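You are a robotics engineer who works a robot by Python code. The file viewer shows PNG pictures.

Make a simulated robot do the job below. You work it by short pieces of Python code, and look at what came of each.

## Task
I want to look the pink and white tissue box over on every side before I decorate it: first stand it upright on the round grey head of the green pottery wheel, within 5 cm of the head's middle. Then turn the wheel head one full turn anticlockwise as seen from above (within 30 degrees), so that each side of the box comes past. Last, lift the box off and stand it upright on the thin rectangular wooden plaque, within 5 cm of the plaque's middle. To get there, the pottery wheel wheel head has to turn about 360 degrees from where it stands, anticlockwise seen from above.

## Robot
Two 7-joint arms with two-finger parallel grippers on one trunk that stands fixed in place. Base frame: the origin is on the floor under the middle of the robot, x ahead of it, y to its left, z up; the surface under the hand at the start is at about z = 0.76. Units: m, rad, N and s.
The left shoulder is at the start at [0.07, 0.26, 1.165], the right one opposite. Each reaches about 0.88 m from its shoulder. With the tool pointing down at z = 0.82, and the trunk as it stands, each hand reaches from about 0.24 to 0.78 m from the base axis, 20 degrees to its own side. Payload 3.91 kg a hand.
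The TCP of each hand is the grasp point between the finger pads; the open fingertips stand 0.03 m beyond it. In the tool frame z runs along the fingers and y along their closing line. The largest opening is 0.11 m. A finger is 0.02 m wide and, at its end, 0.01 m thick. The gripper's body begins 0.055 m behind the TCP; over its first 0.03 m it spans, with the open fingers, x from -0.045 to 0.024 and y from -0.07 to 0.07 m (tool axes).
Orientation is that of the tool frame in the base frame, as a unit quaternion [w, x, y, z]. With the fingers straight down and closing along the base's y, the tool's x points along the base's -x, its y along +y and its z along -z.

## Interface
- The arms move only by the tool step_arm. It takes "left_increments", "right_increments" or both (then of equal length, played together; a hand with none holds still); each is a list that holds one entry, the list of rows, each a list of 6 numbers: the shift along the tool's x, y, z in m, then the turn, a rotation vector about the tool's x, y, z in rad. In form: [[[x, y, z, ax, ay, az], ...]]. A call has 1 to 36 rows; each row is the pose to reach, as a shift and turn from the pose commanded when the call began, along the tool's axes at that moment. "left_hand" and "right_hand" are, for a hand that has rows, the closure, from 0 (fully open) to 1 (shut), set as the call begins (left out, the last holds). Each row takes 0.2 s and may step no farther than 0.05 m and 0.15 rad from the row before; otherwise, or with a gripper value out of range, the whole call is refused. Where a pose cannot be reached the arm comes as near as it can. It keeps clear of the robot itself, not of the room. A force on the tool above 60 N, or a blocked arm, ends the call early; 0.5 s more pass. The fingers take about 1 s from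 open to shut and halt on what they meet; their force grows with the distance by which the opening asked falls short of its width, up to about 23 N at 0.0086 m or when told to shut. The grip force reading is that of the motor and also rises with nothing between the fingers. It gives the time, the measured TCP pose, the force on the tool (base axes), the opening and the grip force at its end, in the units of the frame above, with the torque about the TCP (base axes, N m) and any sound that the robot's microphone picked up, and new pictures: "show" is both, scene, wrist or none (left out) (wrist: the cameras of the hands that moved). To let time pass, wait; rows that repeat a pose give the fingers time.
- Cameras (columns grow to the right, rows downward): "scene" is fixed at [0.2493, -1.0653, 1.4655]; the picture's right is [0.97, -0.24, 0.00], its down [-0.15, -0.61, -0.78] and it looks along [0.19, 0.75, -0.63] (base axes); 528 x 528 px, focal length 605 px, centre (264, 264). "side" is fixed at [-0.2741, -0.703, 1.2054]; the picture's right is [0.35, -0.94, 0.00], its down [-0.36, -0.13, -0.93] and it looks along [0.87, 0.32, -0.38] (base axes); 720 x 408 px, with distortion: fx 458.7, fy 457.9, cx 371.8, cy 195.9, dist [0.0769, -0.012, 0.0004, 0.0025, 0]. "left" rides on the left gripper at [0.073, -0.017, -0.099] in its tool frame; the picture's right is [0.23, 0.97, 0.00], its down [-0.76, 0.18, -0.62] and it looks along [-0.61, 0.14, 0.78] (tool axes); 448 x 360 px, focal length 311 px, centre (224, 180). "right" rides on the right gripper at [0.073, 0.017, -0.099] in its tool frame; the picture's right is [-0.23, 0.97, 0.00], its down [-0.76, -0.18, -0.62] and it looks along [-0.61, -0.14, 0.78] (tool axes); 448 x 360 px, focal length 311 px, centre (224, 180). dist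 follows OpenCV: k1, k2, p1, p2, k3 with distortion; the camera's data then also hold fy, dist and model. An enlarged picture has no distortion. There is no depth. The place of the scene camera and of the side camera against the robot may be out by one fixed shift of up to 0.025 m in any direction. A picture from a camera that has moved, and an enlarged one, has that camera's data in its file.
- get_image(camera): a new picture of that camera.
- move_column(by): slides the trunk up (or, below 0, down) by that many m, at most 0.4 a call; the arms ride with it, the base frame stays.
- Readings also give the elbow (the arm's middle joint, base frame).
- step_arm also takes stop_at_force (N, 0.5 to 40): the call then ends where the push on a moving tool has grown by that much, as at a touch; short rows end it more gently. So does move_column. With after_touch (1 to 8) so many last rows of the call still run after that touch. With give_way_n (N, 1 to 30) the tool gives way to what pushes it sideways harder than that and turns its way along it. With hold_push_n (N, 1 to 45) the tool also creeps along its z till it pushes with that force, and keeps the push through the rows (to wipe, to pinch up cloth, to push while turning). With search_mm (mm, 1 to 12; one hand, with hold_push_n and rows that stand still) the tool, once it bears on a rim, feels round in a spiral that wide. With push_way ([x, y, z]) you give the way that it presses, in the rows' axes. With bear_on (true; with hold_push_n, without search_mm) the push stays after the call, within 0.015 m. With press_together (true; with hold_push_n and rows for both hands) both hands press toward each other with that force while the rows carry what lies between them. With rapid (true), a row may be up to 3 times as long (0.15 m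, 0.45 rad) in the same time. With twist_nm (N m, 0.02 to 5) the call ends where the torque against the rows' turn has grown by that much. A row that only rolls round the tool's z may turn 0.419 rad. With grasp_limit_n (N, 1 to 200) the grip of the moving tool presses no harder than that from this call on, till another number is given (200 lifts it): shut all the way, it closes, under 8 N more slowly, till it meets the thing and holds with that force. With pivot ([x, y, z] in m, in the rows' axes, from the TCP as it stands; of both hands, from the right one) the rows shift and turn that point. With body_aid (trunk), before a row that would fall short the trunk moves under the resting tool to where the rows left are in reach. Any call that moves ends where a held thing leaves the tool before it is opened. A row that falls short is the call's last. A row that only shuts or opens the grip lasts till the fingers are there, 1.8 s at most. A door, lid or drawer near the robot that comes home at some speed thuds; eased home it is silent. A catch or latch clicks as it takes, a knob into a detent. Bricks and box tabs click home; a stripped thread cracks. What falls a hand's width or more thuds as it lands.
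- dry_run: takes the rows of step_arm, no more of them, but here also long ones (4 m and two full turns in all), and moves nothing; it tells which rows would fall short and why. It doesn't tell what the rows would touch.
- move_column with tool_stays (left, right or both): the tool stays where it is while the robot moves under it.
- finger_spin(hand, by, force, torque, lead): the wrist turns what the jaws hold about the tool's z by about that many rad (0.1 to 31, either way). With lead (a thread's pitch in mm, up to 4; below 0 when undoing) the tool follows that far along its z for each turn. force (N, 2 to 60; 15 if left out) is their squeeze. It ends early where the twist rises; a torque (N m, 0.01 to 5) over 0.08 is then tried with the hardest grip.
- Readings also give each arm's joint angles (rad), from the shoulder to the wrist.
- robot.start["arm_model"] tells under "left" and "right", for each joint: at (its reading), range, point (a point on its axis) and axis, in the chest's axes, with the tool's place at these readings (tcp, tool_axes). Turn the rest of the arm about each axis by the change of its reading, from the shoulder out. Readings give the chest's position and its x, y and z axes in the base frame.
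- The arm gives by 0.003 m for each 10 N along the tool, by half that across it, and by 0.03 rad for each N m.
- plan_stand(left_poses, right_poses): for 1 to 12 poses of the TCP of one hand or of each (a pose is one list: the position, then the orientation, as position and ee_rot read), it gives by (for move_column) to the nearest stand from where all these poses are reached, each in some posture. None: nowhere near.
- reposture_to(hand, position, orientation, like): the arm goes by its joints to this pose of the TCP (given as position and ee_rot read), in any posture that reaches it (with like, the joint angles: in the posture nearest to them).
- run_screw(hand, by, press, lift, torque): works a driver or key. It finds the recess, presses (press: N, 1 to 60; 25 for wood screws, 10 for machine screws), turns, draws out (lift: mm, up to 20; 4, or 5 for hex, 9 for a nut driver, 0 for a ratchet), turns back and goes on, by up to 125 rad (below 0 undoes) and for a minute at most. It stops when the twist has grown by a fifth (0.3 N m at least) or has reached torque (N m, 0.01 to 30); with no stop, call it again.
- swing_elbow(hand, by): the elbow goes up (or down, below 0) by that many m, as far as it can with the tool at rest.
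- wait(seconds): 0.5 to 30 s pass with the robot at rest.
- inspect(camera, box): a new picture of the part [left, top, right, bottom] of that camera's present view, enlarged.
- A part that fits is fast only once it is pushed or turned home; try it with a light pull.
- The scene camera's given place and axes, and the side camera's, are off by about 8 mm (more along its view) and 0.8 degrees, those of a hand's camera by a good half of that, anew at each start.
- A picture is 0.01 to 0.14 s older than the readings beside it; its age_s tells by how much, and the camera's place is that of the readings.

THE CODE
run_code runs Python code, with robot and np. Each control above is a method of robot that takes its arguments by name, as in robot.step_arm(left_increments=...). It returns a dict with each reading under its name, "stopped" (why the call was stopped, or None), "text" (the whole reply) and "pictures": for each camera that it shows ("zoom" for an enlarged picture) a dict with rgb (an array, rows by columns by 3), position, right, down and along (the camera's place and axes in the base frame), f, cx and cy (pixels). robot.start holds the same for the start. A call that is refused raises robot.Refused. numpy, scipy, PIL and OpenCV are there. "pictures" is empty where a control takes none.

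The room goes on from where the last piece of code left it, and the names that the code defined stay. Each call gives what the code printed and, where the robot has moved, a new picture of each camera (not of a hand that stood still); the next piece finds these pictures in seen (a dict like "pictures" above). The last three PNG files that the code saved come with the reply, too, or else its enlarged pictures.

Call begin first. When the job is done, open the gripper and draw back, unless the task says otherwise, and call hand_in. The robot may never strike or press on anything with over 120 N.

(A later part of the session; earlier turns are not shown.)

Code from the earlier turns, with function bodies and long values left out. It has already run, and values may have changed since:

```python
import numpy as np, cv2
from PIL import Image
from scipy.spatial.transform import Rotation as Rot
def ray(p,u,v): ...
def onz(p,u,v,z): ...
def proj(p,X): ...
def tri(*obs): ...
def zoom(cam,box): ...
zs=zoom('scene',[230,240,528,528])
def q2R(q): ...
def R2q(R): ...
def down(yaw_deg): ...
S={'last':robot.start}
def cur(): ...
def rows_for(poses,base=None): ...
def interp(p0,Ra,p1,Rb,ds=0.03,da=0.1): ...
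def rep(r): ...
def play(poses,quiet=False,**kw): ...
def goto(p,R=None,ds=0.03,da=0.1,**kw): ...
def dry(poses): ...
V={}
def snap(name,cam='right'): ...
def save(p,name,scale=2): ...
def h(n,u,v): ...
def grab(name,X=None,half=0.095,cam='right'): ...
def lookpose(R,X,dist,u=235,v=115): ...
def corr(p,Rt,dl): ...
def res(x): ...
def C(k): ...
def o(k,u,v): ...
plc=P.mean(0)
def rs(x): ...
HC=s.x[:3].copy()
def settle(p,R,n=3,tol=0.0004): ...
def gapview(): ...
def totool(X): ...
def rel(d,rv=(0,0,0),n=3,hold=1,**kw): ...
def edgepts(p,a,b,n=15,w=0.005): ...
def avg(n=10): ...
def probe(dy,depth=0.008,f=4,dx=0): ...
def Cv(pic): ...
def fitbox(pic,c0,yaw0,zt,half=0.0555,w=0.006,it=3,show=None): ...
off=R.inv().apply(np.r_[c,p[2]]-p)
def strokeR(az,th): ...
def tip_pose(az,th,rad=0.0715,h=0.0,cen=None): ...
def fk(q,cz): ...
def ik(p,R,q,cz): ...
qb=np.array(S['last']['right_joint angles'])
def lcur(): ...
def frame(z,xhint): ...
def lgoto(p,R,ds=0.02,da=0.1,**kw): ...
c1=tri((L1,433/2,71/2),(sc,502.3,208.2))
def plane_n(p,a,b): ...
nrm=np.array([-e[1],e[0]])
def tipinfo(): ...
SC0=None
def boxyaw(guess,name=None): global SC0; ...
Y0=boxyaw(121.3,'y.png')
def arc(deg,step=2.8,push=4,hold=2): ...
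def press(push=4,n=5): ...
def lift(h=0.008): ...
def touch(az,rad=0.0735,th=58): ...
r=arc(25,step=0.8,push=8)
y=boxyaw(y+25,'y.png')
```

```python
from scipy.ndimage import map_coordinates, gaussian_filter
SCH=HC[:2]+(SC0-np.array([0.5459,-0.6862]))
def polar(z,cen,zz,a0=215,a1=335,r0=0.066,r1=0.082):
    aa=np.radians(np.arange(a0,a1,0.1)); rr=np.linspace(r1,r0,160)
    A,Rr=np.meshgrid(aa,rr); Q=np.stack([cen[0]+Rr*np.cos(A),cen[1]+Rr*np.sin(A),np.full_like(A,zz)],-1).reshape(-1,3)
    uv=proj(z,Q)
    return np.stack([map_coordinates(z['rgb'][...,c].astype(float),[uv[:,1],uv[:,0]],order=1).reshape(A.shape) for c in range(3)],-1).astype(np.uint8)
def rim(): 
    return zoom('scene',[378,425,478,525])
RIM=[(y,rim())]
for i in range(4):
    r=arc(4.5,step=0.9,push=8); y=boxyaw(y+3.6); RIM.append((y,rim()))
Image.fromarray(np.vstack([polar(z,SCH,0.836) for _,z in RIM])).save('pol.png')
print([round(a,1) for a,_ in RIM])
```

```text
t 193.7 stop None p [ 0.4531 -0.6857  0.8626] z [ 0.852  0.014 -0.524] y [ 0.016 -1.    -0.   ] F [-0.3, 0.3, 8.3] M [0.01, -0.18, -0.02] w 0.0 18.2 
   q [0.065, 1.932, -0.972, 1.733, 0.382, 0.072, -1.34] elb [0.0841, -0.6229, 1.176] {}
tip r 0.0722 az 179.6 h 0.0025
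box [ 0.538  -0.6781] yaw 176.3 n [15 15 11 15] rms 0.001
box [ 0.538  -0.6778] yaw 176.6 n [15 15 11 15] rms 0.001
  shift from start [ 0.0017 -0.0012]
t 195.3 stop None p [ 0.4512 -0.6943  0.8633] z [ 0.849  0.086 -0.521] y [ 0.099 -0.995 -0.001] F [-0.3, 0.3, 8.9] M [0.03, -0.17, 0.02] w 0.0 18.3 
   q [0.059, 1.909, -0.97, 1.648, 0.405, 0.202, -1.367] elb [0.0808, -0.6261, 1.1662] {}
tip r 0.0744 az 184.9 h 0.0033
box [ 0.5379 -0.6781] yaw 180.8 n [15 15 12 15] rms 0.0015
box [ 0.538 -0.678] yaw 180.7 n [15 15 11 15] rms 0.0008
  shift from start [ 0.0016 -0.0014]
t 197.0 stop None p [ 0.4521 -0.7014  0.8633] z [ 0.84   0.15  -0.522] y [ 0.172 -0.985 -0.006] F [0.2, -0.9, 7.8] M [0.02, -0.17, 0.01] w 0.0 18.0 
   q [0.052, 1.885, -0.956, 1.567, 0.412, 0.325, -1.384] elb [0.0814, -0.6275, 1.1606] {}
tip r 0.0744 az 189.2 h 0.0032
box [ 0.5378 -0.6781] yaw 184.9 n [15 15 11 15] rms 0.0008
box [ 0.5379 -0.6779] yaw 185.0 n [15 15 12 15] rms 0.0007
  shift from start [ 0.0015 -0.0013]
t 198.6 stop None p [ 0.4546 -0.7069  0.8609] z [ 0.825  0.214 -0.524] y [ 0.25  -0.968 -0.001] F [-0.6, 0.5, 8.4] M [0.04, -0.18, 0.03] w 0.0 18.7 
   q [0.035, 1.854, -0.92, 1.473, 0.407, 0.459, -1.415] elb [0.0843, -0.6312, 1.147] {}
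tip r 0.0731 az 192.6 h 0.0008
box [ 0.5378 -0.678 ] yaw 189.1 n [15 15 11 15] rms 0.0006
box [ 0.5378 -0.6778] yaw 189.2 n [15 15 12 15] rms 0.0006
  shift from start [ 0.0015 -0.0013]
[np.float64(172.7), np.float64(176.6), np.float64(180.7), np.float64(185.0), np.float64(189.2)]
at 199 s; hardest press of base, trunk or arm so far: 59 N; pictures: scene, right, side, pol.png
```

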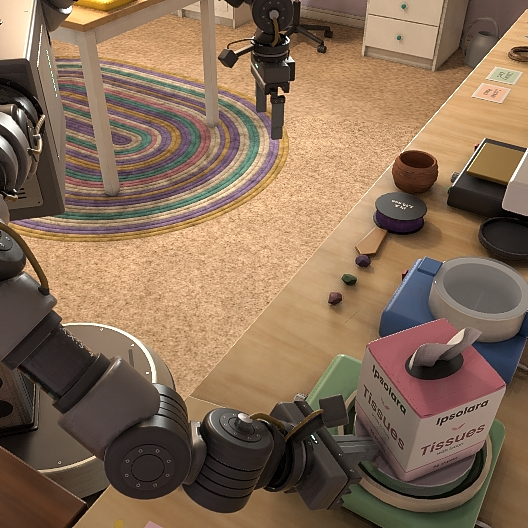

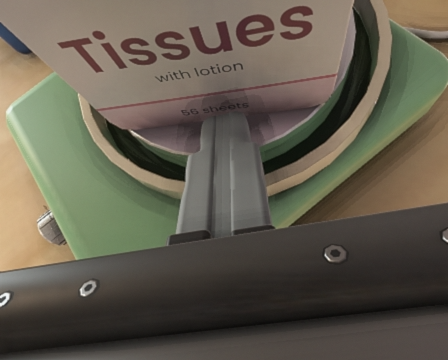

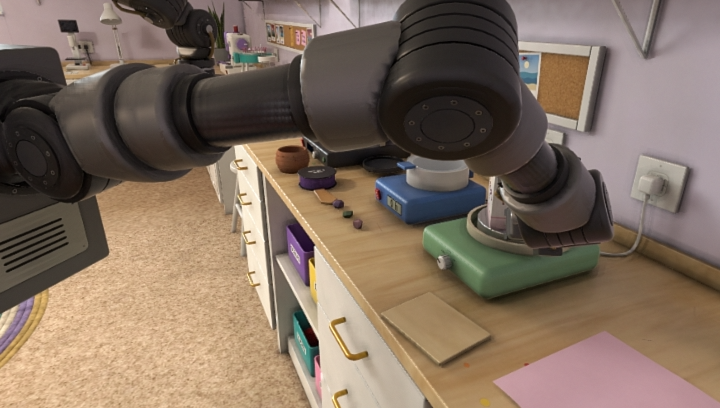

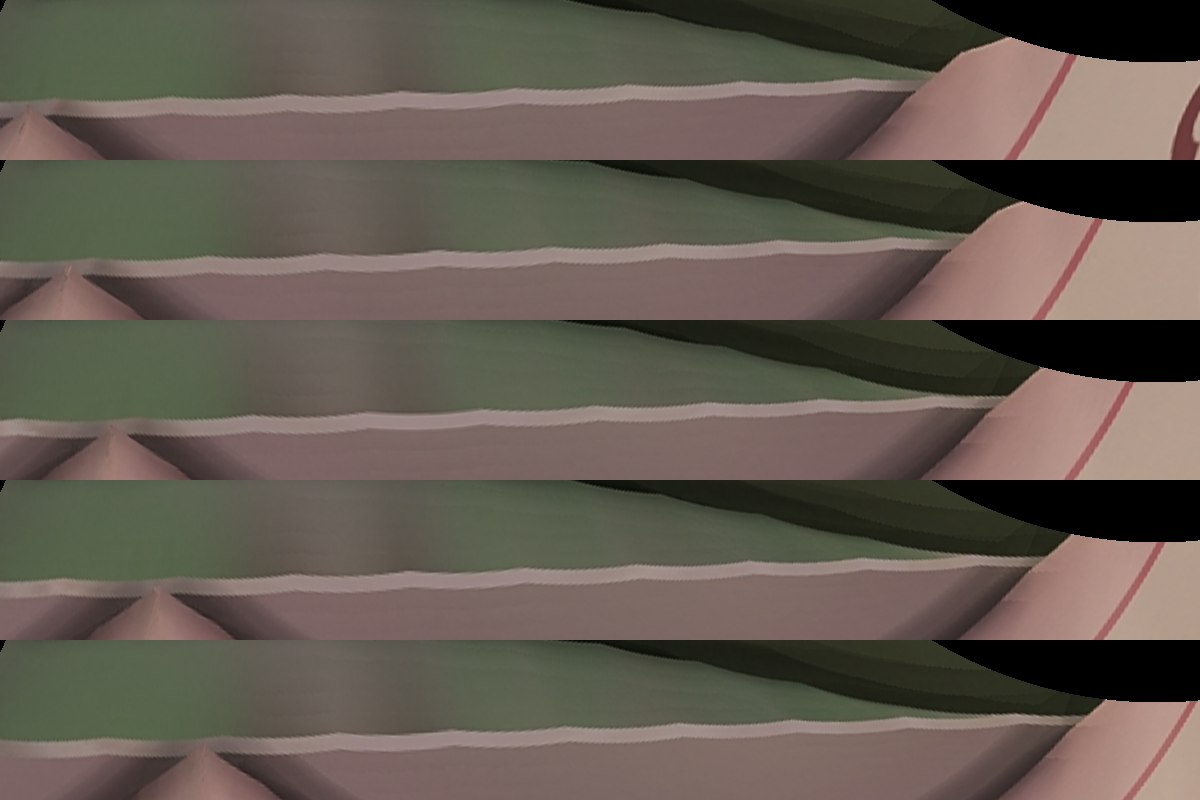

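```python
def drive(target,side,push=8):
    # side: multiple of 90 between the box heading y and the face under the fingers
    global y
    while target-y>1.5:
        rr,az,hh=tipinfo(); lead=az-(y-side)
        if lead>5 or hh>0.005 or abs(rr-0.0735)>0.003:
            lift(); touch(y-side-3); y=boxyaw(y); press(push); continue
        d=min(25,(target-y)*1.08)
        r=arc(d,step=0.8,push=push)
        if r['stopped']: print('STOPPED',r['stopped']); return False
        y0=y; y=boxyaw(y+d*0.87); print('>>> turned',round(y-Y0,1),'ratio',round((y-y0)/d,2))
        if (y-y0)/d<0.3 and d>5: return False
    return True
def swing_back(az_to):
    lift(); rr,az,hh=tipinfo()
    goto(*tip_pose(az,58,0.118,0.03),ds=0.008,quiet=True)
    n=int(np.ceil(abs(az-az_to)/3.5))
    r=play([tip_pose(a,58,0.118,0.03) for a in np.linspace(az,az_to,n+1)[1:]]+[tip_pose(az_to,58,0.118,0.03)]*3)
    return r
dry([tip_pose(a,58,0.0735,0.002) for a in (200,205,210,215,218)])
lift(); touch(y-3); y=boxyaw(y); press(8)
ok=drive(Y0+90,0)
RIM.append((y,rim()))
```

```text
every row is in reach
touch True
tip r 0.0735 az 186.4 h 0.0019
box [ 0.5378 -0.6781] yaw 189.8 n [15 15 11 15] rms 0.0006
box [ 0.5378 -0.6778] yaw 189.8 n [15 15 12 15] rms 0.0006
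  shift from start [ 0.0015 -0.0013]
t 204.9 stop None p [ 0.4524 -0.6964  0.8619] z [ 0.851  0.088 -0.519] y [ 0.105 -0.994  0.004] F [0.1, -0.7, 9.5] M [0.0, -0.21, -0.04] w 0.0 18.1 
   q [0.066, 1.901, -0.972, 1.632, 0.405, 0.218, -1.375] elb [0.081, -0.6277, 1.1652] {}
[0.11, -0.02, 6.46]
tip r 0.0734 az 186.7 h 0.0019
tip r 0.0734 az 186.7 h 0.0019
t 211.6 stop None p [ 0.4654 -0.7326  0.8624] z [ 0.739  0.422 -0.526] y [ 0.498 -0.867  0.004] F [-0.2, -1.1, 6.8] M [0.09, -0.1, -0.04] w 0.0 17.5 
   q [-0.215, 1.695, -0.436, 1.114, 0.136, 0.934, -1.667] elb [0.1068, -0.6397, 1.0905] {}
tip r 0.0726 az 210.4 h 0.0022
box [ 0.5375 -0.6773] yaw 209.6 n [15 14 12 15] rms 0.0007
box [ 0.5376 -0.6775] yaw 209.4 n [15 15 12 15] rms 0.0006
  shift from start [ 0.0013 -0.001 ]
>>> turned 87.9 ratio 0.84
tip r 0.0726 az 210.4 h 0.0022
t 212.9 stop None p [ 0.4676 -0.7354  0.8619] z [ 0.724  0.452 -0.521] y [ 0.531 -0.847  0.003] F [-0.5, -0.3, 8.9] M [0.09, -0.14, -0.01] w 0.0 18.2 
   q [-0.426, 1.676, -0.182, 1.049, 0.063, 1.009, -1.738] elb [0.1135, -0.6353, 1.0845] {}
tip r 0.0720 az 212.6 h 0.0019
box [ 0.5375 -0.6773] yaw 211.1 n [15 15 12 15] rms 0.0007
box [ 0.5376 -0.6775] yaw 210.9 n [15 15 12 15] rms 0.0007
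  shift from start [ 0.0013 -0.0009]
>>> turned 89.4 ratio 0.64
at 213 s; hardest press of base, trunk or arm so far: 59 N; pictures: scene, right, side, 311_zoom.png, 313_zoom.png, 314_zoom.png
```

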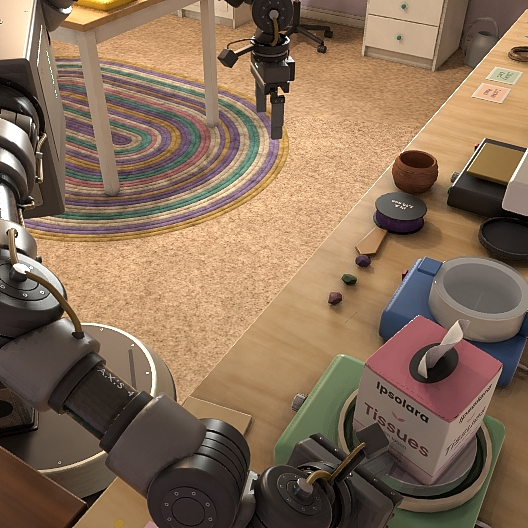

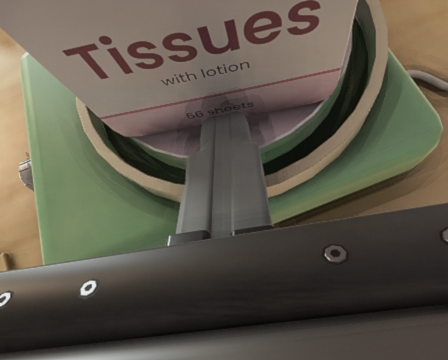

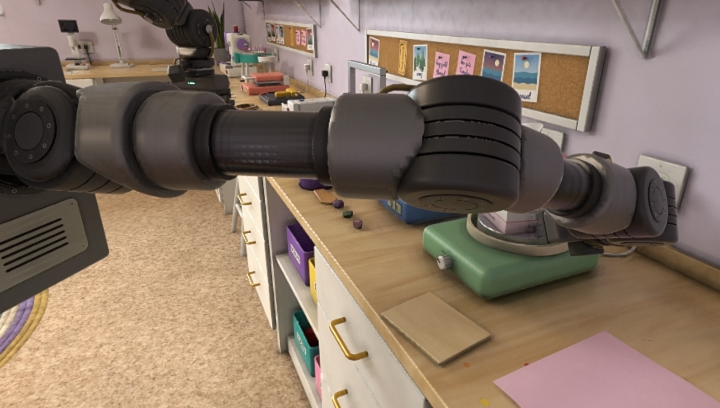

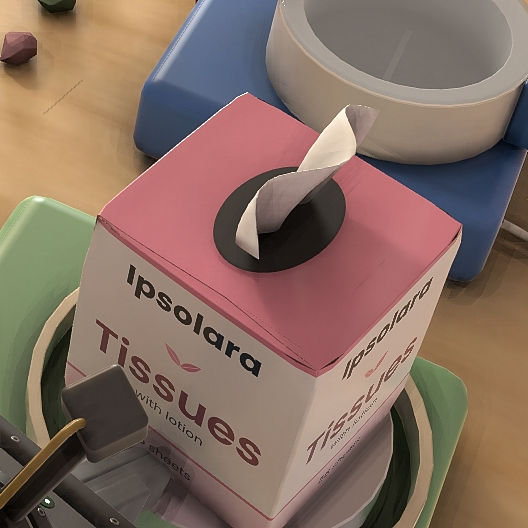

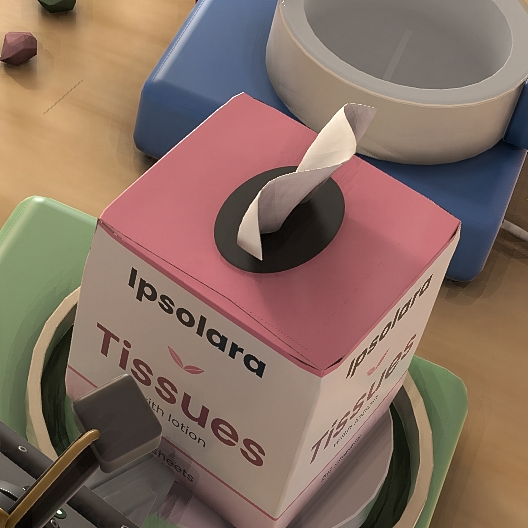

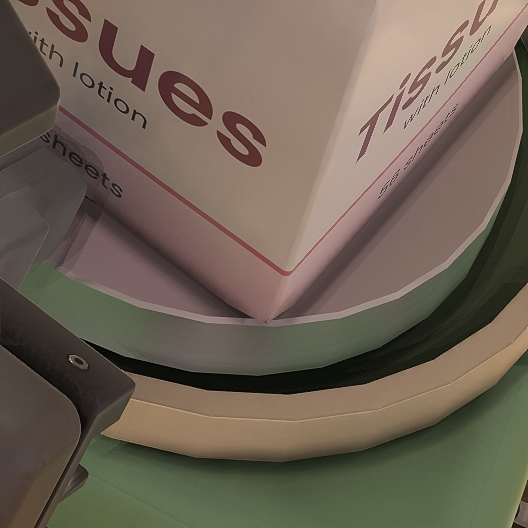

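```python
dry([tip_pose(a,58,0.118,0.03) for a in np.linspace(212,120,12)]+[tip_pose(120,58,0.0735,0.002)])
swing_back(y-90)
y=boxyaw(y,'y.png'); tipinfo()
```

```text
every row is in reach
tip r 0.0741 az 212.2 h 0.0047
t 221.7 stop None p [ 0.4737 -0.5662  0.8888] z [ 0.44  -0.725 -0.529] y [-0.855 -0.519 -0.   ] F [-0.3, -0.3, -0.3] M [-0.02, -0.01, 0.01] w 0.0 17.9 
   q [-0.853, 2.532, 0.171, 2.194, -1.255, -0.726, 0.906] elb [0.3279, -0.4745, 1.2458] {}
box [ 0.5374 -0.6773] yaw 211.3 n [15 15 12 15] rms 0.0008
box [ 0.5376 -0.6775] yaw 211.3 n [15 15 12 15] rms 0.0007
  shift from start [ 0.0013 -0.0009]
tip r 0.1194 az 121.0 h 0.0286
at 222 s; hardest press of base, trunk or arm so far: 59 N; pictures: scene, right, side, y.png
```

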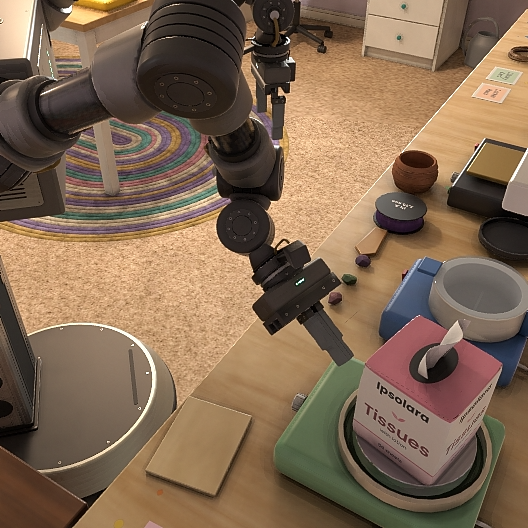

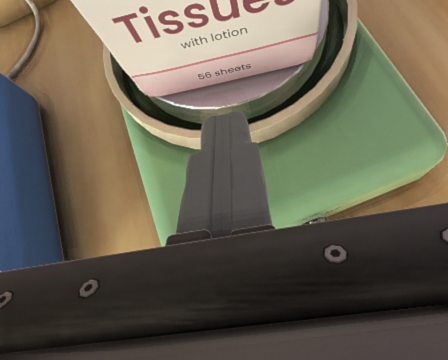

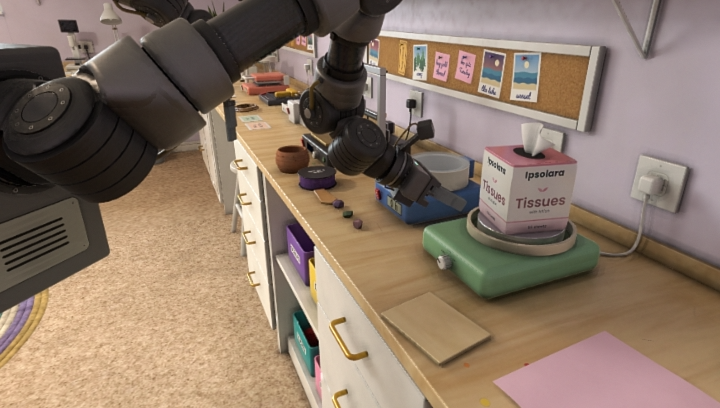

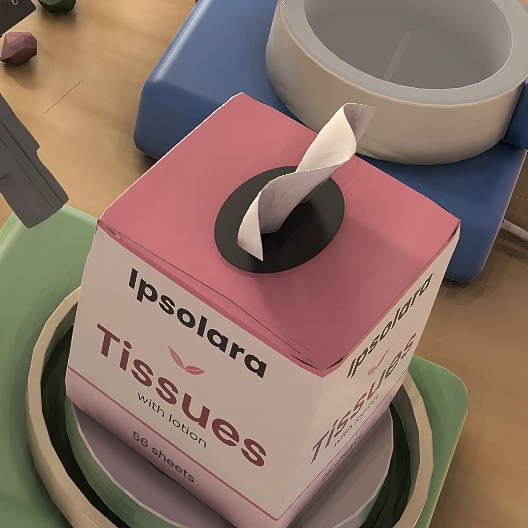

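```python
import io, contextlib
def lift(h=0.012):
    p,R=cur(); return goto(p+[0,0,h],R,ds=0.003,quiet=True)
def drive(target,side,push=8):
    global y
    for it in range(16):
        if target-y<=1.5: return True
        with contextlib.redirect_stdout(io.StringIO()) as buf:
            rr,az,hh=tipinfo(); lead=az-(y-side)
            if lead>5 or hh>0.005 or abs(rr-0.0735)>0.003:
                if hh<0.008: lift()
                r=touch(max(120.5,y-side-3)); y=boxyaw(y); press(push); rr,az,hh=tipinfo()
                if not r['stopped']: break
            slow=az<142
            d=min(14 if slow else 25,(target-y)*1.15,216-az)
            if d<1: break
            r=arc(d,step=0.45 if slow else 0.8,push=push)
            y0=y; y=boxyaw(y+d*0.85)
        print('from az %.1f r %.4f by %.1f: turned %.1f ratio %.2f'%(az,rr,d,y-Y0,(y-y0)/d),r['right_force'],r['stopped'],buf.getvalue().strip().splitlines()[-1])
        if r['stopped'] or ((y-y0)/d<0.3 and d>5): return False
    return False
ok=drive(Y0+180,90); print(ok)
y=boxyaw(y,'y.png')
```

```text
from az 118.8 r 0.0745 by 14.0: turned 101.2 ratio 0.82 [-2.6, 3.1, 4.9] None   shift from start [ 0.0007 -0.0003]
from az 134.1 r 0.0764 by 14.0: turned 114.9 ratio 0.98 [-6.2, 3.1, 7.9] None   shift from start [ 0.0007 -0.0009]
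from az 141.6 r 0.0741 by 14.0: turned 126.2 ratio 0.76 [0.2, 0.5, 8.2] None   shift from start [ 0.0005 -0.001 ]
from az 155.8 r 0.0733 by 25.0: turned 148.4 ratio 0.89 [-0.1, 1.0, 8.4] None   shift from start [ 0.0004 -0.0008]
from az 181.6 r 0.0751 by 25.0: turned 171.4 ratio 0.92 [0.5, -1.2, 7.8] None   shift from start [-0.0004 -0.0008]
from az 207.6 r 0.0739 by 8.4: turned 178.1 ratio 0.80 [-0.6, -0.4, 8.1] None   shift from start [-0.0006 -0.0009]
from az 206.8 r 0.0734 by 2.3: turned 180.1 ratio 0.93 [0.1, 0.0, 7.7] None   shift from start [-0.0007 -0.001 ]
True
box [ 0.5355 -0.6775] yaw 301.7 n [15  7 12 15] rms 0.0007
box [ 0.5356 -0.6775] yaw 301.7 n [15  8 13 15] rms 0.0008
  shift from start [-0.0008 -0.0009]
at 283 s; hardest press of base, trunk or arm so far: 59 N; pictures: scene, right, side, y.png
```

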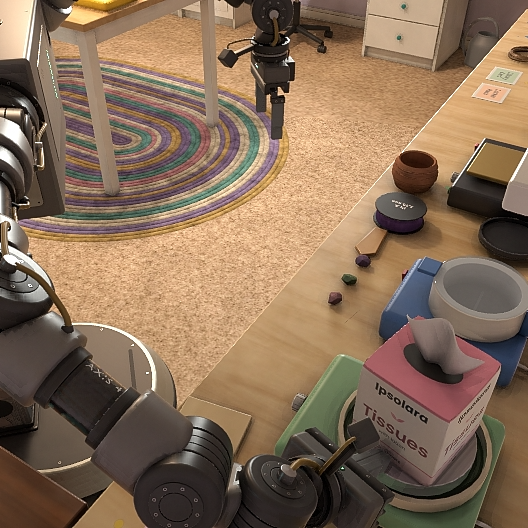

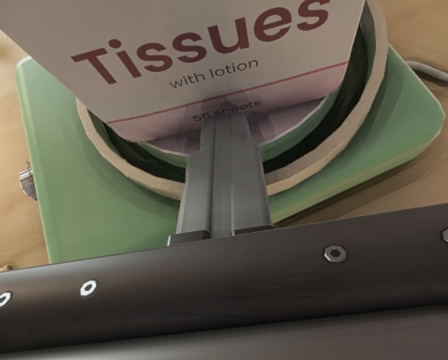

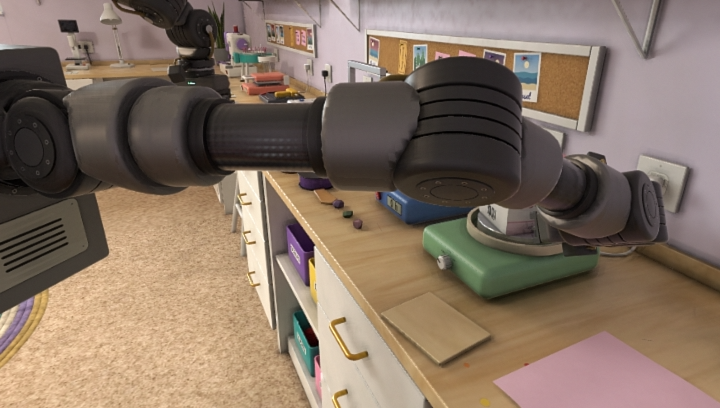

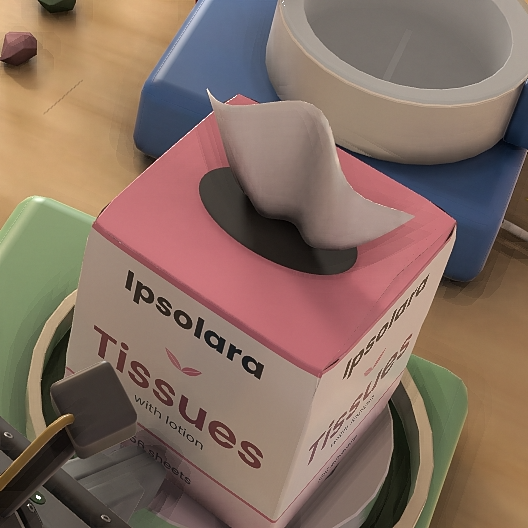

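```python
def drive(target,side,push=8,rad=0.0725):
    global y
    for it in range(18):
        if target-y<=1.5: return True
        with contextlib.redirect_stdout(io.StringIO()) as buf:
            rr,az,hh=tipinfo(); lead=az-(y-side)
            if lead>5 or hh>0.005 or abs(rr-rad)>0.0025:
                if hh<0.008: lift()
                r=touch(max(120.5,y-side-3),rad); y=boxyaw(y); press(push); rr,az,hh=tipinfo()
                if not r['stopped']: break
            slow=az<142
            d=min(14 if slow else 25,(target-y)*1.15,216-az)
            if d<1: break
            r=arc(d,step=0.45 if slow else 0.8,push=push)
            y0=y; y=boxyaw(y+d*0.85)
        print('from az %.1f r %.4f by %.1f: turned %.1f ratio %.2f'%(az,rr,d,y-Y0,(y-y0)/d),r['right_force'],r['stopped'],buf.getvalue().strip().splitlines()[-1])
        if r['stopped'] or ((y-y0)/d<0.3 and d>5): return False
    return False
r=swing_back(y-180); y=boxyaw(y); RIM.append((y,rim()))
if not r['stopped']:
    ok=drive(Y0+270,180); print(ok)
y=boxyaw(y,'y.png')
```

```text
tip r 0.0720 az 209.7 h 0.0084
t 291.6 stop None p [ 0.4746 -0.5668  0.8915] z [ 0.451 -0.716 -0.533] y [-0.847 -0.532 -0.002] F [0.1, 0.7, -0.6] M [0.02, -0.02, -0.01] w 0.0 17.9 
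   q [-0.836, 2.552, 0.127, 2.199, -1.192, -0.731, 0.88] elb [0.3266, -0.4667, 1.2552] {}
box [ 0.5354 -0.6775] yaw 302.1 n [15  7 12 15] rms 0.0007
box [ 0.5356 -0.6775] yaw 302.1 n [15  8 13 15] rms 0.0007
  shift from start [-0.0008 -0.001 ]
from az 120.7 r 0.0739 by 14.0: turned 191.4 ratio 0.78 [0.8, -0.1, 8.8] None   shift from start [-0.0011 -0.0012]
from az 133.2 r 0.0732 by 14.0: turned 204.0 ratio 0.90 [0.3, 0.9, 8.6] None   shift from start [-0.0009 -0.0019]
from az 141.1 r 0.0731 by 14.0: turned 215.0 ratio 0.75 [-0.4, -0.6, 8.2] None   shift from start [-0.0006 -0.0024]
from az 156.5 r 0.0724 by 25.0: turned 235.0 ratio 0.80 [-0.3, 0.1, 7.5] None   shift from start [ 0.0001 -0.0025]
from az 180.9 r 0.0724 by 25.0: turned 256.5 ratio 0.86 [0.2, 0.0, 8.8] None   shift from start [ 0.0006 -0.002 ]
from az 193.6 r 0.0731 by 15.6: turned 270.7 ratio 0.91 [0.0, 0.6, 9.1] None   shift from start [ 0.0007 -0.0018]
True
box [ 0.5369 -0.6782] yaw 392.3 n [ 9 15 15 15] rms 0.0005
box [ 0.5371 -0.6784] yaw 392.2 n [10 15 15 15] rms 0.0008
  shift from start [ 0.0007 -0.0018]
at 353 s; hardest press of base, trunk or arm so far: 59 N; pictures: scene, side, y.png
```

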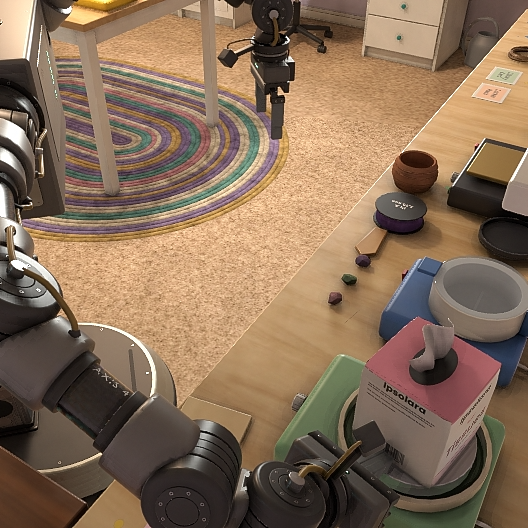

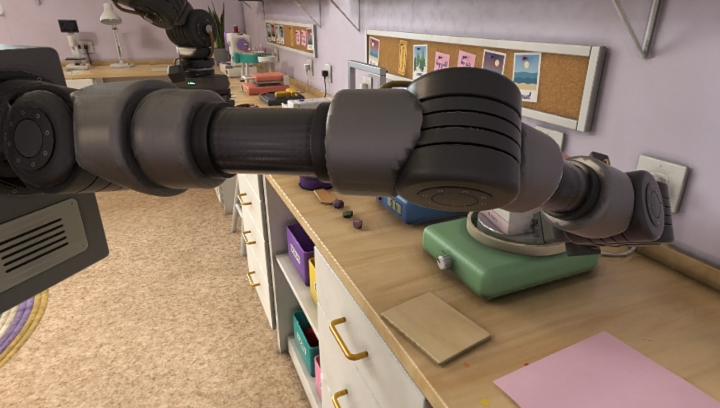

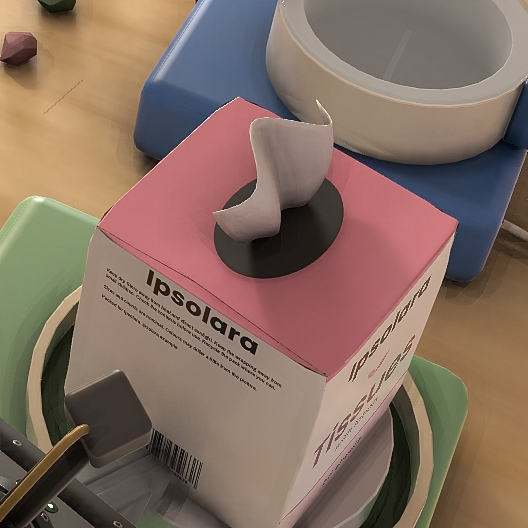

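```python
r=swing_back(y-270); y=boxyaw(y); RIM.append((y,rim()))
if not r['stopped']:
    ok=drive(Y0+361,270); print(ok)
    if ok:
        r=swing_back(150)
        r=robot.wait(seconds=2); S['last']=r
y=boxyaw(y,'y.png'); print('total',y-Y0); RIM.append((y,rim()))
Image.fromarray(np.vstack([polar(z,SCH,0.836) for z in (zs,RIM[-3][1],RIM[-2][1],RIM[-1][1])])).save('pol.png'); print([round(a-Y0,1) for a,_ in RIM[-3:]])
```

```text
tip r 0.0739 az 210.6 h 0.0090
t 362.8 stop None p [ 0.4714 -0.5689  0.8902] z [ 0.449 -0.719 -0.53 ] y [-0.847 -0.532  0.005] F [0.5, -0.2, 0.0] M [0.01, -0.01, -0.01] w 0.0 18.2 
   q [-0.838, 2.559, 0.113, 2.204, -1.185, -0.74, 0.881] elb [0.3262, -0.4653, 1.2564] {}
box [ 0.5369 -0.6782] yaw 392.3 n [ 9 15 15 15] rms 0.0005
box [ 0.537  -0.6783] yaw 392.3 n [10 15 15 15] rms 0.0006
  shift from start [ 0.0007 -0.0017]
from az 120.0 r 0.0717 by 14.0: turned 281.9 ratio 0.80 [0.5, 0.5, 7.0] None   shift from start [ 0.0006 -0.0015]
from az 133.6 r 0.0714 by 14.0: turned 294.8 ratio 0.92 [-0.2, -0.9, 8.3] None   shift from start [ 0.0009 -0.0018]
from az 147.7 r 0.0723 by 25.0: turned 314.5 ratio 0.79 [0.6, -0.6, 6.8] None   shift from start [ 0.001  -0.0017]
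from az 161.8 r 0.0723 by 25.0: turned 335.0 ratio 0.81 [-0.3, 0.6, 8.4] None   shift from start [ 0.0011 -0.0021]
from az 186.8 r 0.0720 by 25.0: turned 355.9 ratio 0.84 [-0.4, 0.7, 8.2] None   shift from start [ 0.0014 -0.0019]
from az 211.6 r 0.0714 by 4.4: turned 358.8 ratio 0.67 [-1.2, -0.6, 8.8] None   shift from start [ 0.0014 -0.0018]
from az 207.1 r 0.0716 by 2.6: turned 361.0 ratio 0.88 [-0.1, 0.7, 7.5] None   shift from start [ 0.0017 -0.0016]
True
tip r 0.0715 az 209.9 h 0.0100
t 429.7 stop None p [ 0.4243 -0.6163  0.8909] z [ 0.736 -0.422 -0.53 ] y [-0.499 -0.866 -0.003] F [-0.1, -0.5, -0.3] M [0.03, -0.01, -0.02] w 0.0 18.8 
   q [0.044, 2.046, -0.744, 2.251, -0.04, -0.799, -0.878] elb [0.0846, -0.6057, 1.2181] {}
box [ 0.5378 -0.6784] yaw 482.5 n [12 15 15 15] rms 0.0011
box [ 0.5381 -0.6782] yaw 482.6 n [13 15 15 15] rms 0.0011
  shift from start [ 0.0017 -0.0016]
total 361.011556282965
[np.float64(180.6), np.float64(270.8), np.float64(361.0)]
at 432 s; hardest press of base, trunk or arm so far: 59 N; pictures: scene, right, side, y.png, pol.png
```

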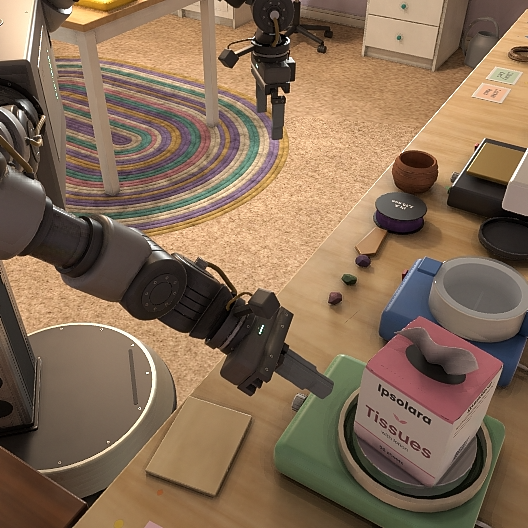

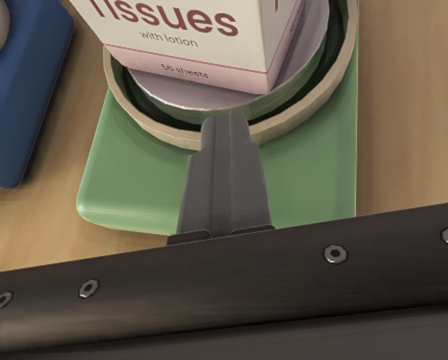

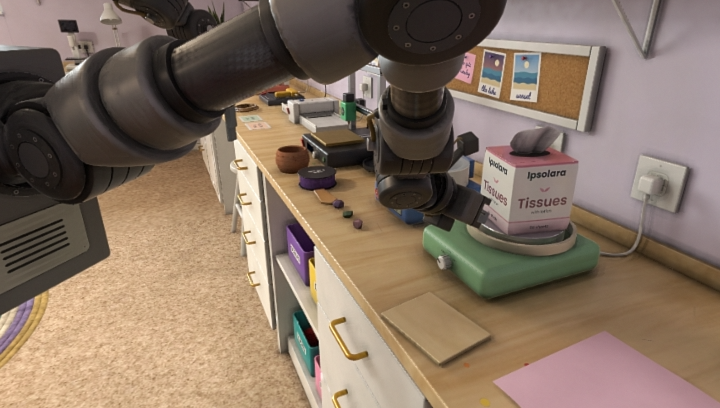

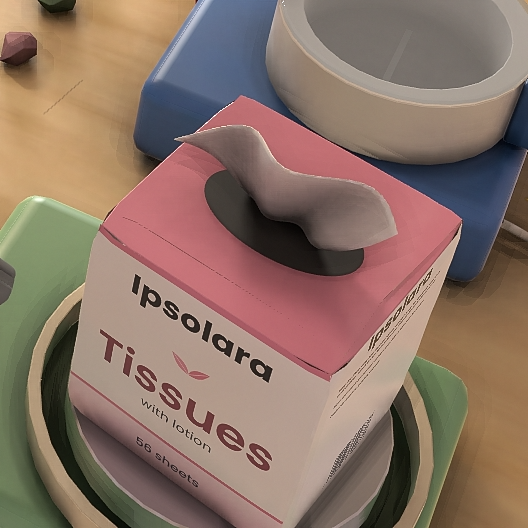

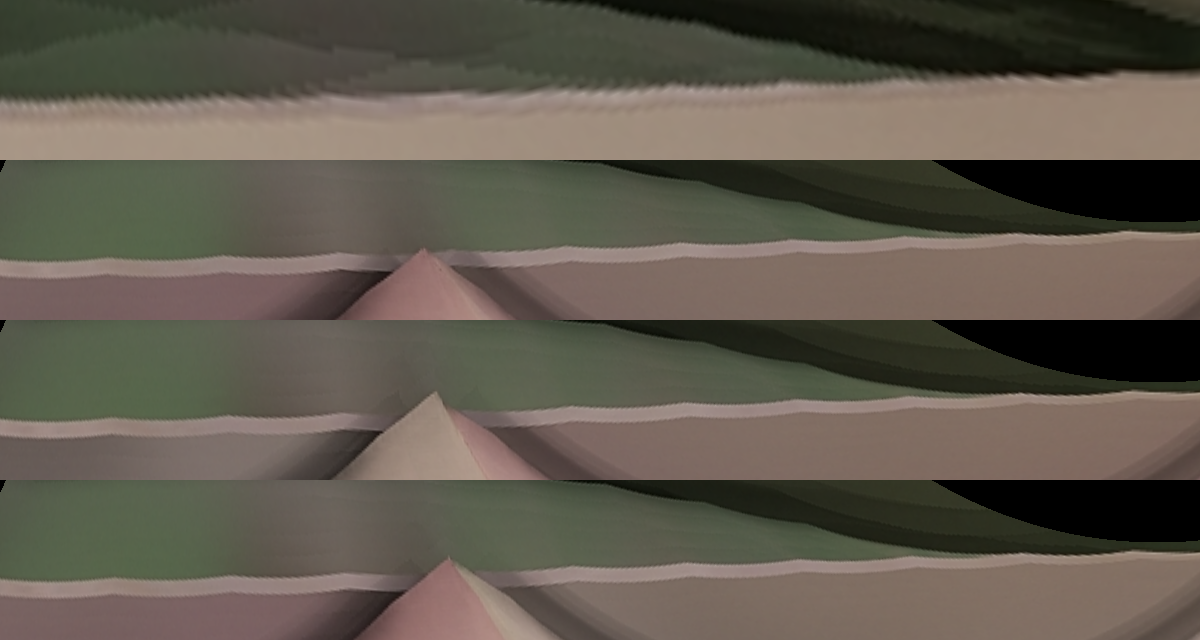

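```python
bc2=np.array([0.5459,-0.6862])+[0.0017,-0.0016]; yaw2=121.3+1.05-0.7
LEAN=15
def grasp_pose(c,yaw,zbottom):
    Rv=down(yaw); pv=np.r_[c,zbottom+0.167]-Rv.apply(off)
    piv=pv+[0,0,-0.014]; R=Rv*Rot.from_euler('y',LEAN,degrees=True)
    return piv-R.apply([0,0,0.014]),R
pg,Rg=grasp_pose(bc2,yaw2,0.836)
dout=np.array([np.cos(np.radians(yaw2)),np.sin(np.radians(yaw2)),0])
pq,Rq=grasp_pose(plc[:2],145.6-0.7,0.765)
way=[tip_pose(135,40,0.16,0.14),(pg+dout*0.11+[0,0,0.015],Rg),(pg+[0,0,0.010],Rg),(pg,Rg),(pg+[0,0,0.02],Rg),(pg+dout*0.06+[0,0,0.022],Rg),(np.r_[pq[:2],pg[2]+0.022],Rq),(pq,Rq),(pq+[0,0,0.09],Rq)]
dry(way)
def shelf_clear(q,cz):
    P=fk(q,cz)[2]; out=[]
    for w in P[3:]:
        n_=(w[:2]-c1[0][:2])@nrm; dz=max(1.256-w[2],w[2]-1.275,0); out.append(round(float(np.hypot(max(n_,0),dz)),3))
    return out
print('at the bump',shelf_clear(qb,1.164))
q=np.array(S['last']['right_joint angles']);cz=S['last']['chest position'][2]
for p_,R_ in way:
    q,e_=ik(p_,R_,q,cz); print(p_.round(3),round(e_,4),shelf_clear(q,cz))
```

```text
every row is in reach
at the bump [0.309, 0.082, 0.041, 0.091]
[ 0.424 -0.564  1.005] 0.0 [0.424, 0.356, 0.334, 0.318]
[ 0.479 -0.596  1.017] 0.0 [0.384, 0.228, 0.19, 0.2]
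[ 0.536 -0.69   1.012] 0.0 [0.335, 0.123, 0.096, 0.129]
[ 0.536 -0.69   1.002] 0.0 [0.333, 0.123, 0.103, 0.137]
[ 0.536 -0.69   1.022] 0.0 [0.337, 0.123, 0.09, 0.12]
[ 0.505 -0.639  1.024] 0.0 [0.366, 0.181, 0.141, 0.156]
[ 0.279 -0.596  1.024] 0.0 [0.526, 0.372, 0.329, 0.328]
[ 0.279 -0.596  0.931] 0.0 [0.49, 0.363, 0.355, 0.367]
[ 0.279 -0.596  1.021] 0.0 [0.525, 0.371, 0.33, 0.329]
at 432 s; hardest press of base, trunk or arm so far: 59 N; pictures: scene, side
```

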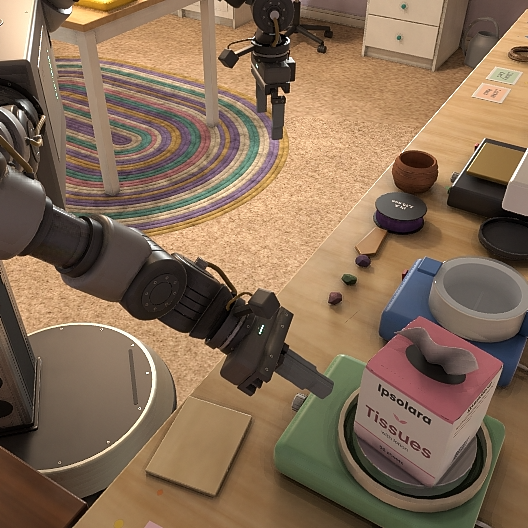

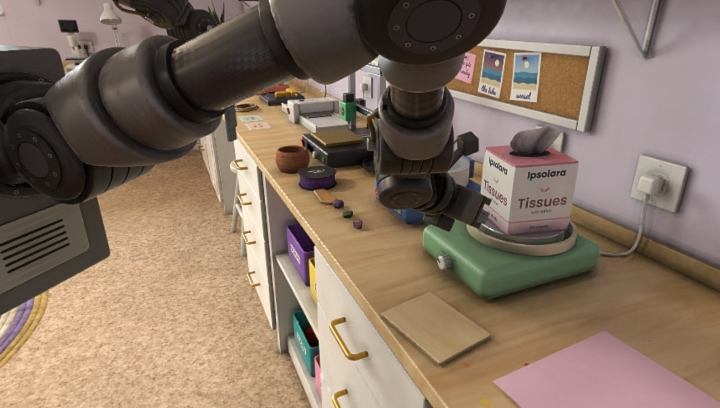

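```python
r=goto(*way[0],ds=0.015,da=0.06)
r=goto(*way[1],ds=0.012,da=0.06,right_hand=0.2)
if not r['stopped']: r=goto(*way[2],ds=0.008)
if not r['stopped']: r=goto(*way[3],ds=0.002,stop_at_force=3)
print(shelf_clear(np.array(r['right_joint angles']),r['chest position'][2]))
snap('ov'); c,yw=fitbox(Cv(V['ov']),bc2,122.3,0.962); p,R=cur(); print(R.inv().apply(np.r_[c,0.988]-p))
Image.fromarray(zoom('side',[470,90,600,190])['rgb']).save('z1.png')
```

```text
t 434.1 stop None p [ 0.4242 -0.564   1.0045] z [ 0.455 -0.453 -0.766] y [-0.707 -0.707 -0.002] F [0.2, -0.2, 0.0] M [-0.01, -0.01, -0.04] w 0.0 18.4 
   q [-0.077, 2.393, -0.094, 2.248, -0.913, -0.195, 0.066] elb [0.122, -0.5206, 1.337] {}
t 436.3 stop None p [ 0.4814 -0.5974  1.0167] z [ 0.132 -0.223 -0.966] y [-0.849 -0.529  0.006] F [0.7, 0.2, 0.0] M [-0.01, 0.0, 0.03] w 0.0878 0.0 
   q [-0.387, 2.389, 0.136, 1.604, -1.108, 0.468, -0.113] elb [0.2041, -0.5168, 1.3104] {}
t 439.5 stop None p [ 0.5348 -0.689   1.0135] z [ 0.137 -0.218 -0.966] y [-0.853 -0.522 -0.003] F [0.3, 0.0, 0.7] M [0.04, 0.01, 0.04] w 0.0878 0.0 
   q [-0.674, 2.442, 0.045, 1.063, -0.984, 0.716, -0.372] elb [0.2763, -0.5011, 1.2688] {}
t 441.0 stop None p [ 0.5366 -0.6921  1.002 ] z [ 0.14  -0.217 -0.966] y [-0.853 -0.522 -0.006] F [1.7, -0.7, 0.5] M [0.03, -0.01, 0.02] w 0.0878 0.1 
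   q [-0.688, 2.428, 0.058, 1.072, -0.97, 0.695, -0.36] elb [0.2749, -0.5041, 1.2631] {}
[0.342, 0.131, 0.102, 0.136]
box [ 0.5463 -0.6877] yaw 122.8 n [13 15  9 10] rms 0.0008
[-0.00235956 -0.01044423  0.01392583]
at 441 s; hardest press of base, trunk or arm so far: 59 N; pictures: scene, right, side, z1.png
```

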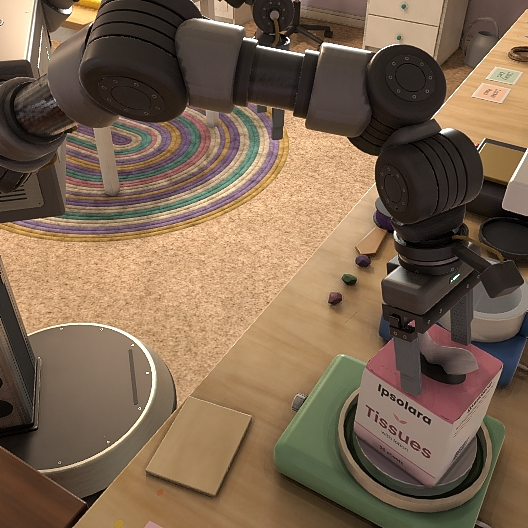

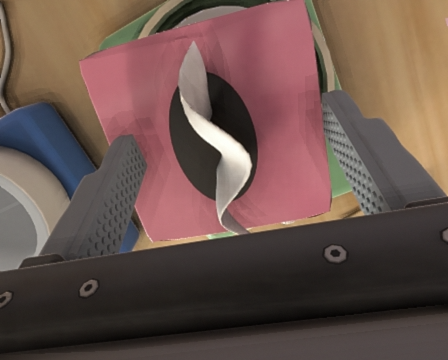

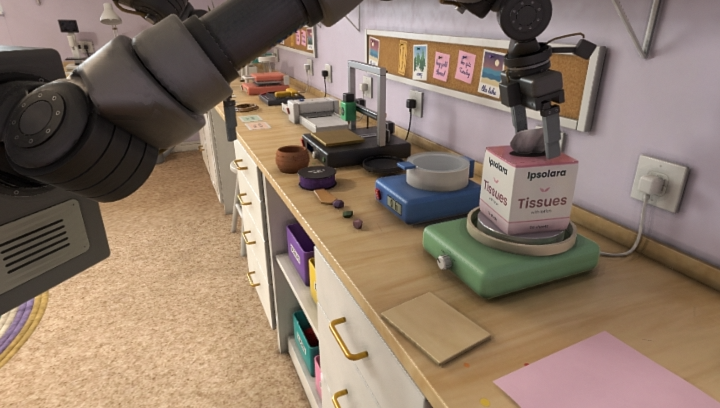

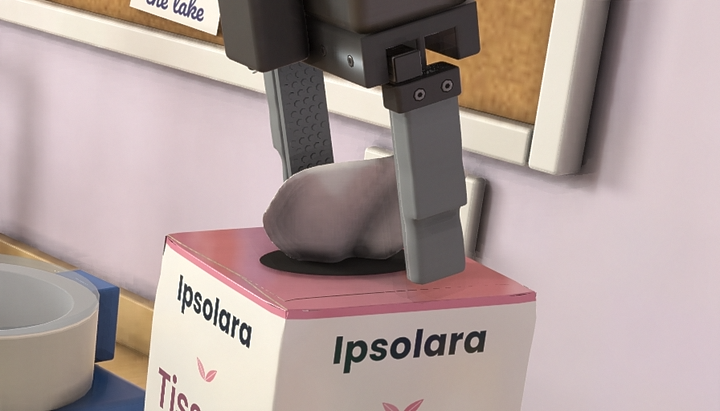

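```python
for c_,lim in ((0.7,4),(0.9,4),(1.0,18)):
    r=robot.step_arm(right_increments=[[[0]*6]*4],right_hand=c_,grasp_limit_n=lim); S['last']=r
    print(c_,r['right_gripper_width'],r['right_gripper_force'],r.get('right_mean force'),r['stopped'])
y=boxyaw(y); print('total',y-Y0)
p,R=cur(); PG=p.copy()
r=goto(p+[0,0,0.008],R,ds=0.001,stop_at_force=8)
avg(3)
Image.fromarray(zoom('side',[450,110,600,265])['rgb']).save('z1.png')
```

```text
0.7 0.0327 0.1 [-0.02, -0.04, 0.14] None
0.9 0.0216 4.4 [-0.21, -0.16, 0.24] None
1.0 0.0209 17.4 [-0.31, 0.07, 0.3] None
box [ 0.5373 -0.6792] yaw 482.1 n [10 15 15  8] rms 0.0009
box [ 0.5375 -0.6792] yaw 482.2 n [11 15 15  8] rms 0.0008
  shift from start [ 0.0011 -0.0026]
total 360.61578217308335
t 450.9 stop None p [ 0.5375 -0.6911  1.0092] z [ 0.138 -0.22  -0.966] y [-0.853 -0.522 -0.003] F [0.7, 0.5, -0.9] M [-0.03, -0.04, 0.01] w 0.0209 17.1 
   q [-0.684, 2.442, 0.044, 1.058, -0.976, 0.716, -0.368] elb [0.2765, -0.5023, 1.2675] {}
F [-0.02 -0.17 -1.2 ] Ftool [-0.18  0.11  1.19] Mtool [ 0.003 -0.    -0.01 ] +- [0.008 0.012 0.005] w 0.0209
at 452 s; hardest press of base, trunk or arm so far: 59 N; pictures: scene, right, side, z1.png
```

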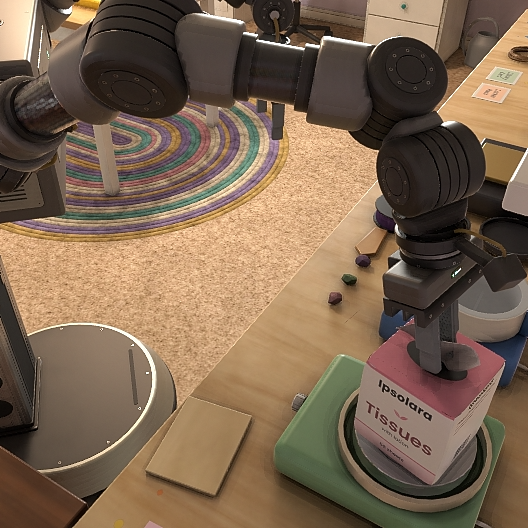

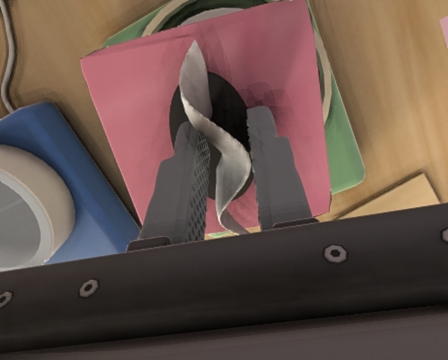

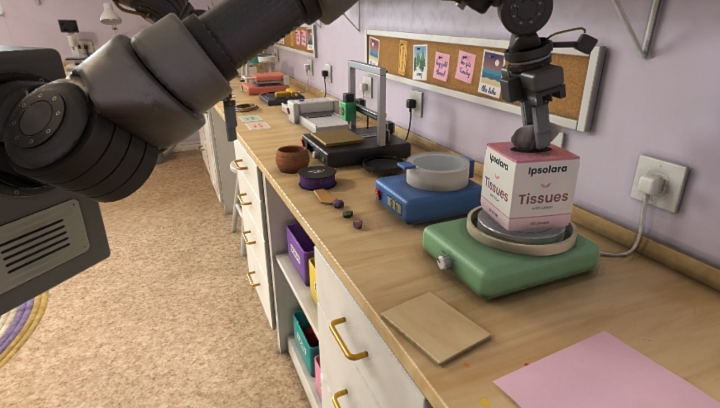

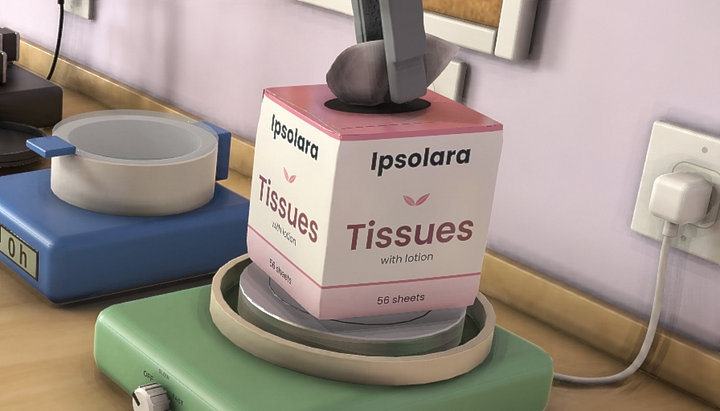

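```python
r=goto(*way[4],ds=0.004)
r=goto(*way[5],ds=0.008)
if not r['stopped']: r=goto(*way[6],ds=0.012,da=0.04)
if not r['stopped']: r=goto(pq+[0,0,0.014],Rq,ds=0.008)
snap('ov'); p,R=cur(); c,yw=fitbox(Cv(V['ov']),plc[:2],145.6,0.962+p[2]-PG[2]); print('plaque',plc)
Image.fromarray(zoom('side',[360,190,520,380])['rgb']).save('z1.png')
Image.fromarray(zoom('scene',[110,320,290,510])['rgb']).save('z2.png')
```

```text
t 453.6 stop None p [ 0.5368 -0.6892  1.0233] z [ 0.138 -0.22  -0.966] y [-0.853 -0.522 -0.003] F [0.0, 1.1, -1.6] M [0.01, 0.0, 0.02] w 0.0209 17.8 
   q [-0.674, 2.461, 0.03, 1.038, -0.986, 0.747, -0.382] elb [0.2795, -0.4986, 1.2736] {}
t 455.6 stop None p [ 0.5035 -0.6381  1.025 ] z [ 0.132 -0.216 -0.967] y [-0.848 -0.53   0.003] F [0.3, 0.6, -0.7] M [-0.03, -0.02, -0.01] w 0.0209 17.0 
   q [-0.483, 2.424, 0.08, 1.374, -1.058, 0.578, -0.253] elb [0.2314, -0.5054, 1.3012] {}
t 460.1 stop None p [ 0.2796 -0.5969  1.023 ] z [ 0.212 -0.159 -0.964] y [-0.578 -0.816  0.008] F [0.6, 0.4, -1.2] M [0.0, 0.02, -0.01] w 0.0209 17.5 
   q [0.492, 2.299, -0.396, 2.155, -1.194, 0.405, -0.545] elb [-0.0153, -0.5499, 1.2924] {}
t 462.4 stop None p [ 0.2799 -0.5964  0.9456] z [ 0.214 -0.146 -0.966] y [-0.571 -0.821 -0.002] F [0.5, 0.5, -1.2] M [-0.01, 0.01, 0.03] w 0.0209 17.0 
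   q [0.545, 2.166, -0.567, 2.243, -1.145, 0.197, -0.506] elb [-0.0101, -0.5839, 1.2466] {}
box [ 0.2871 -0.5907] yaw 146.3 n [ 6 15 10 13] rms 0.0011
plaque [ 0.288625 -0.590075  0.764075]
at 462 s; hardest press of base, trunk or arm so far: 59 N; pictures: scene, right, side, z1.png, z2.png
```

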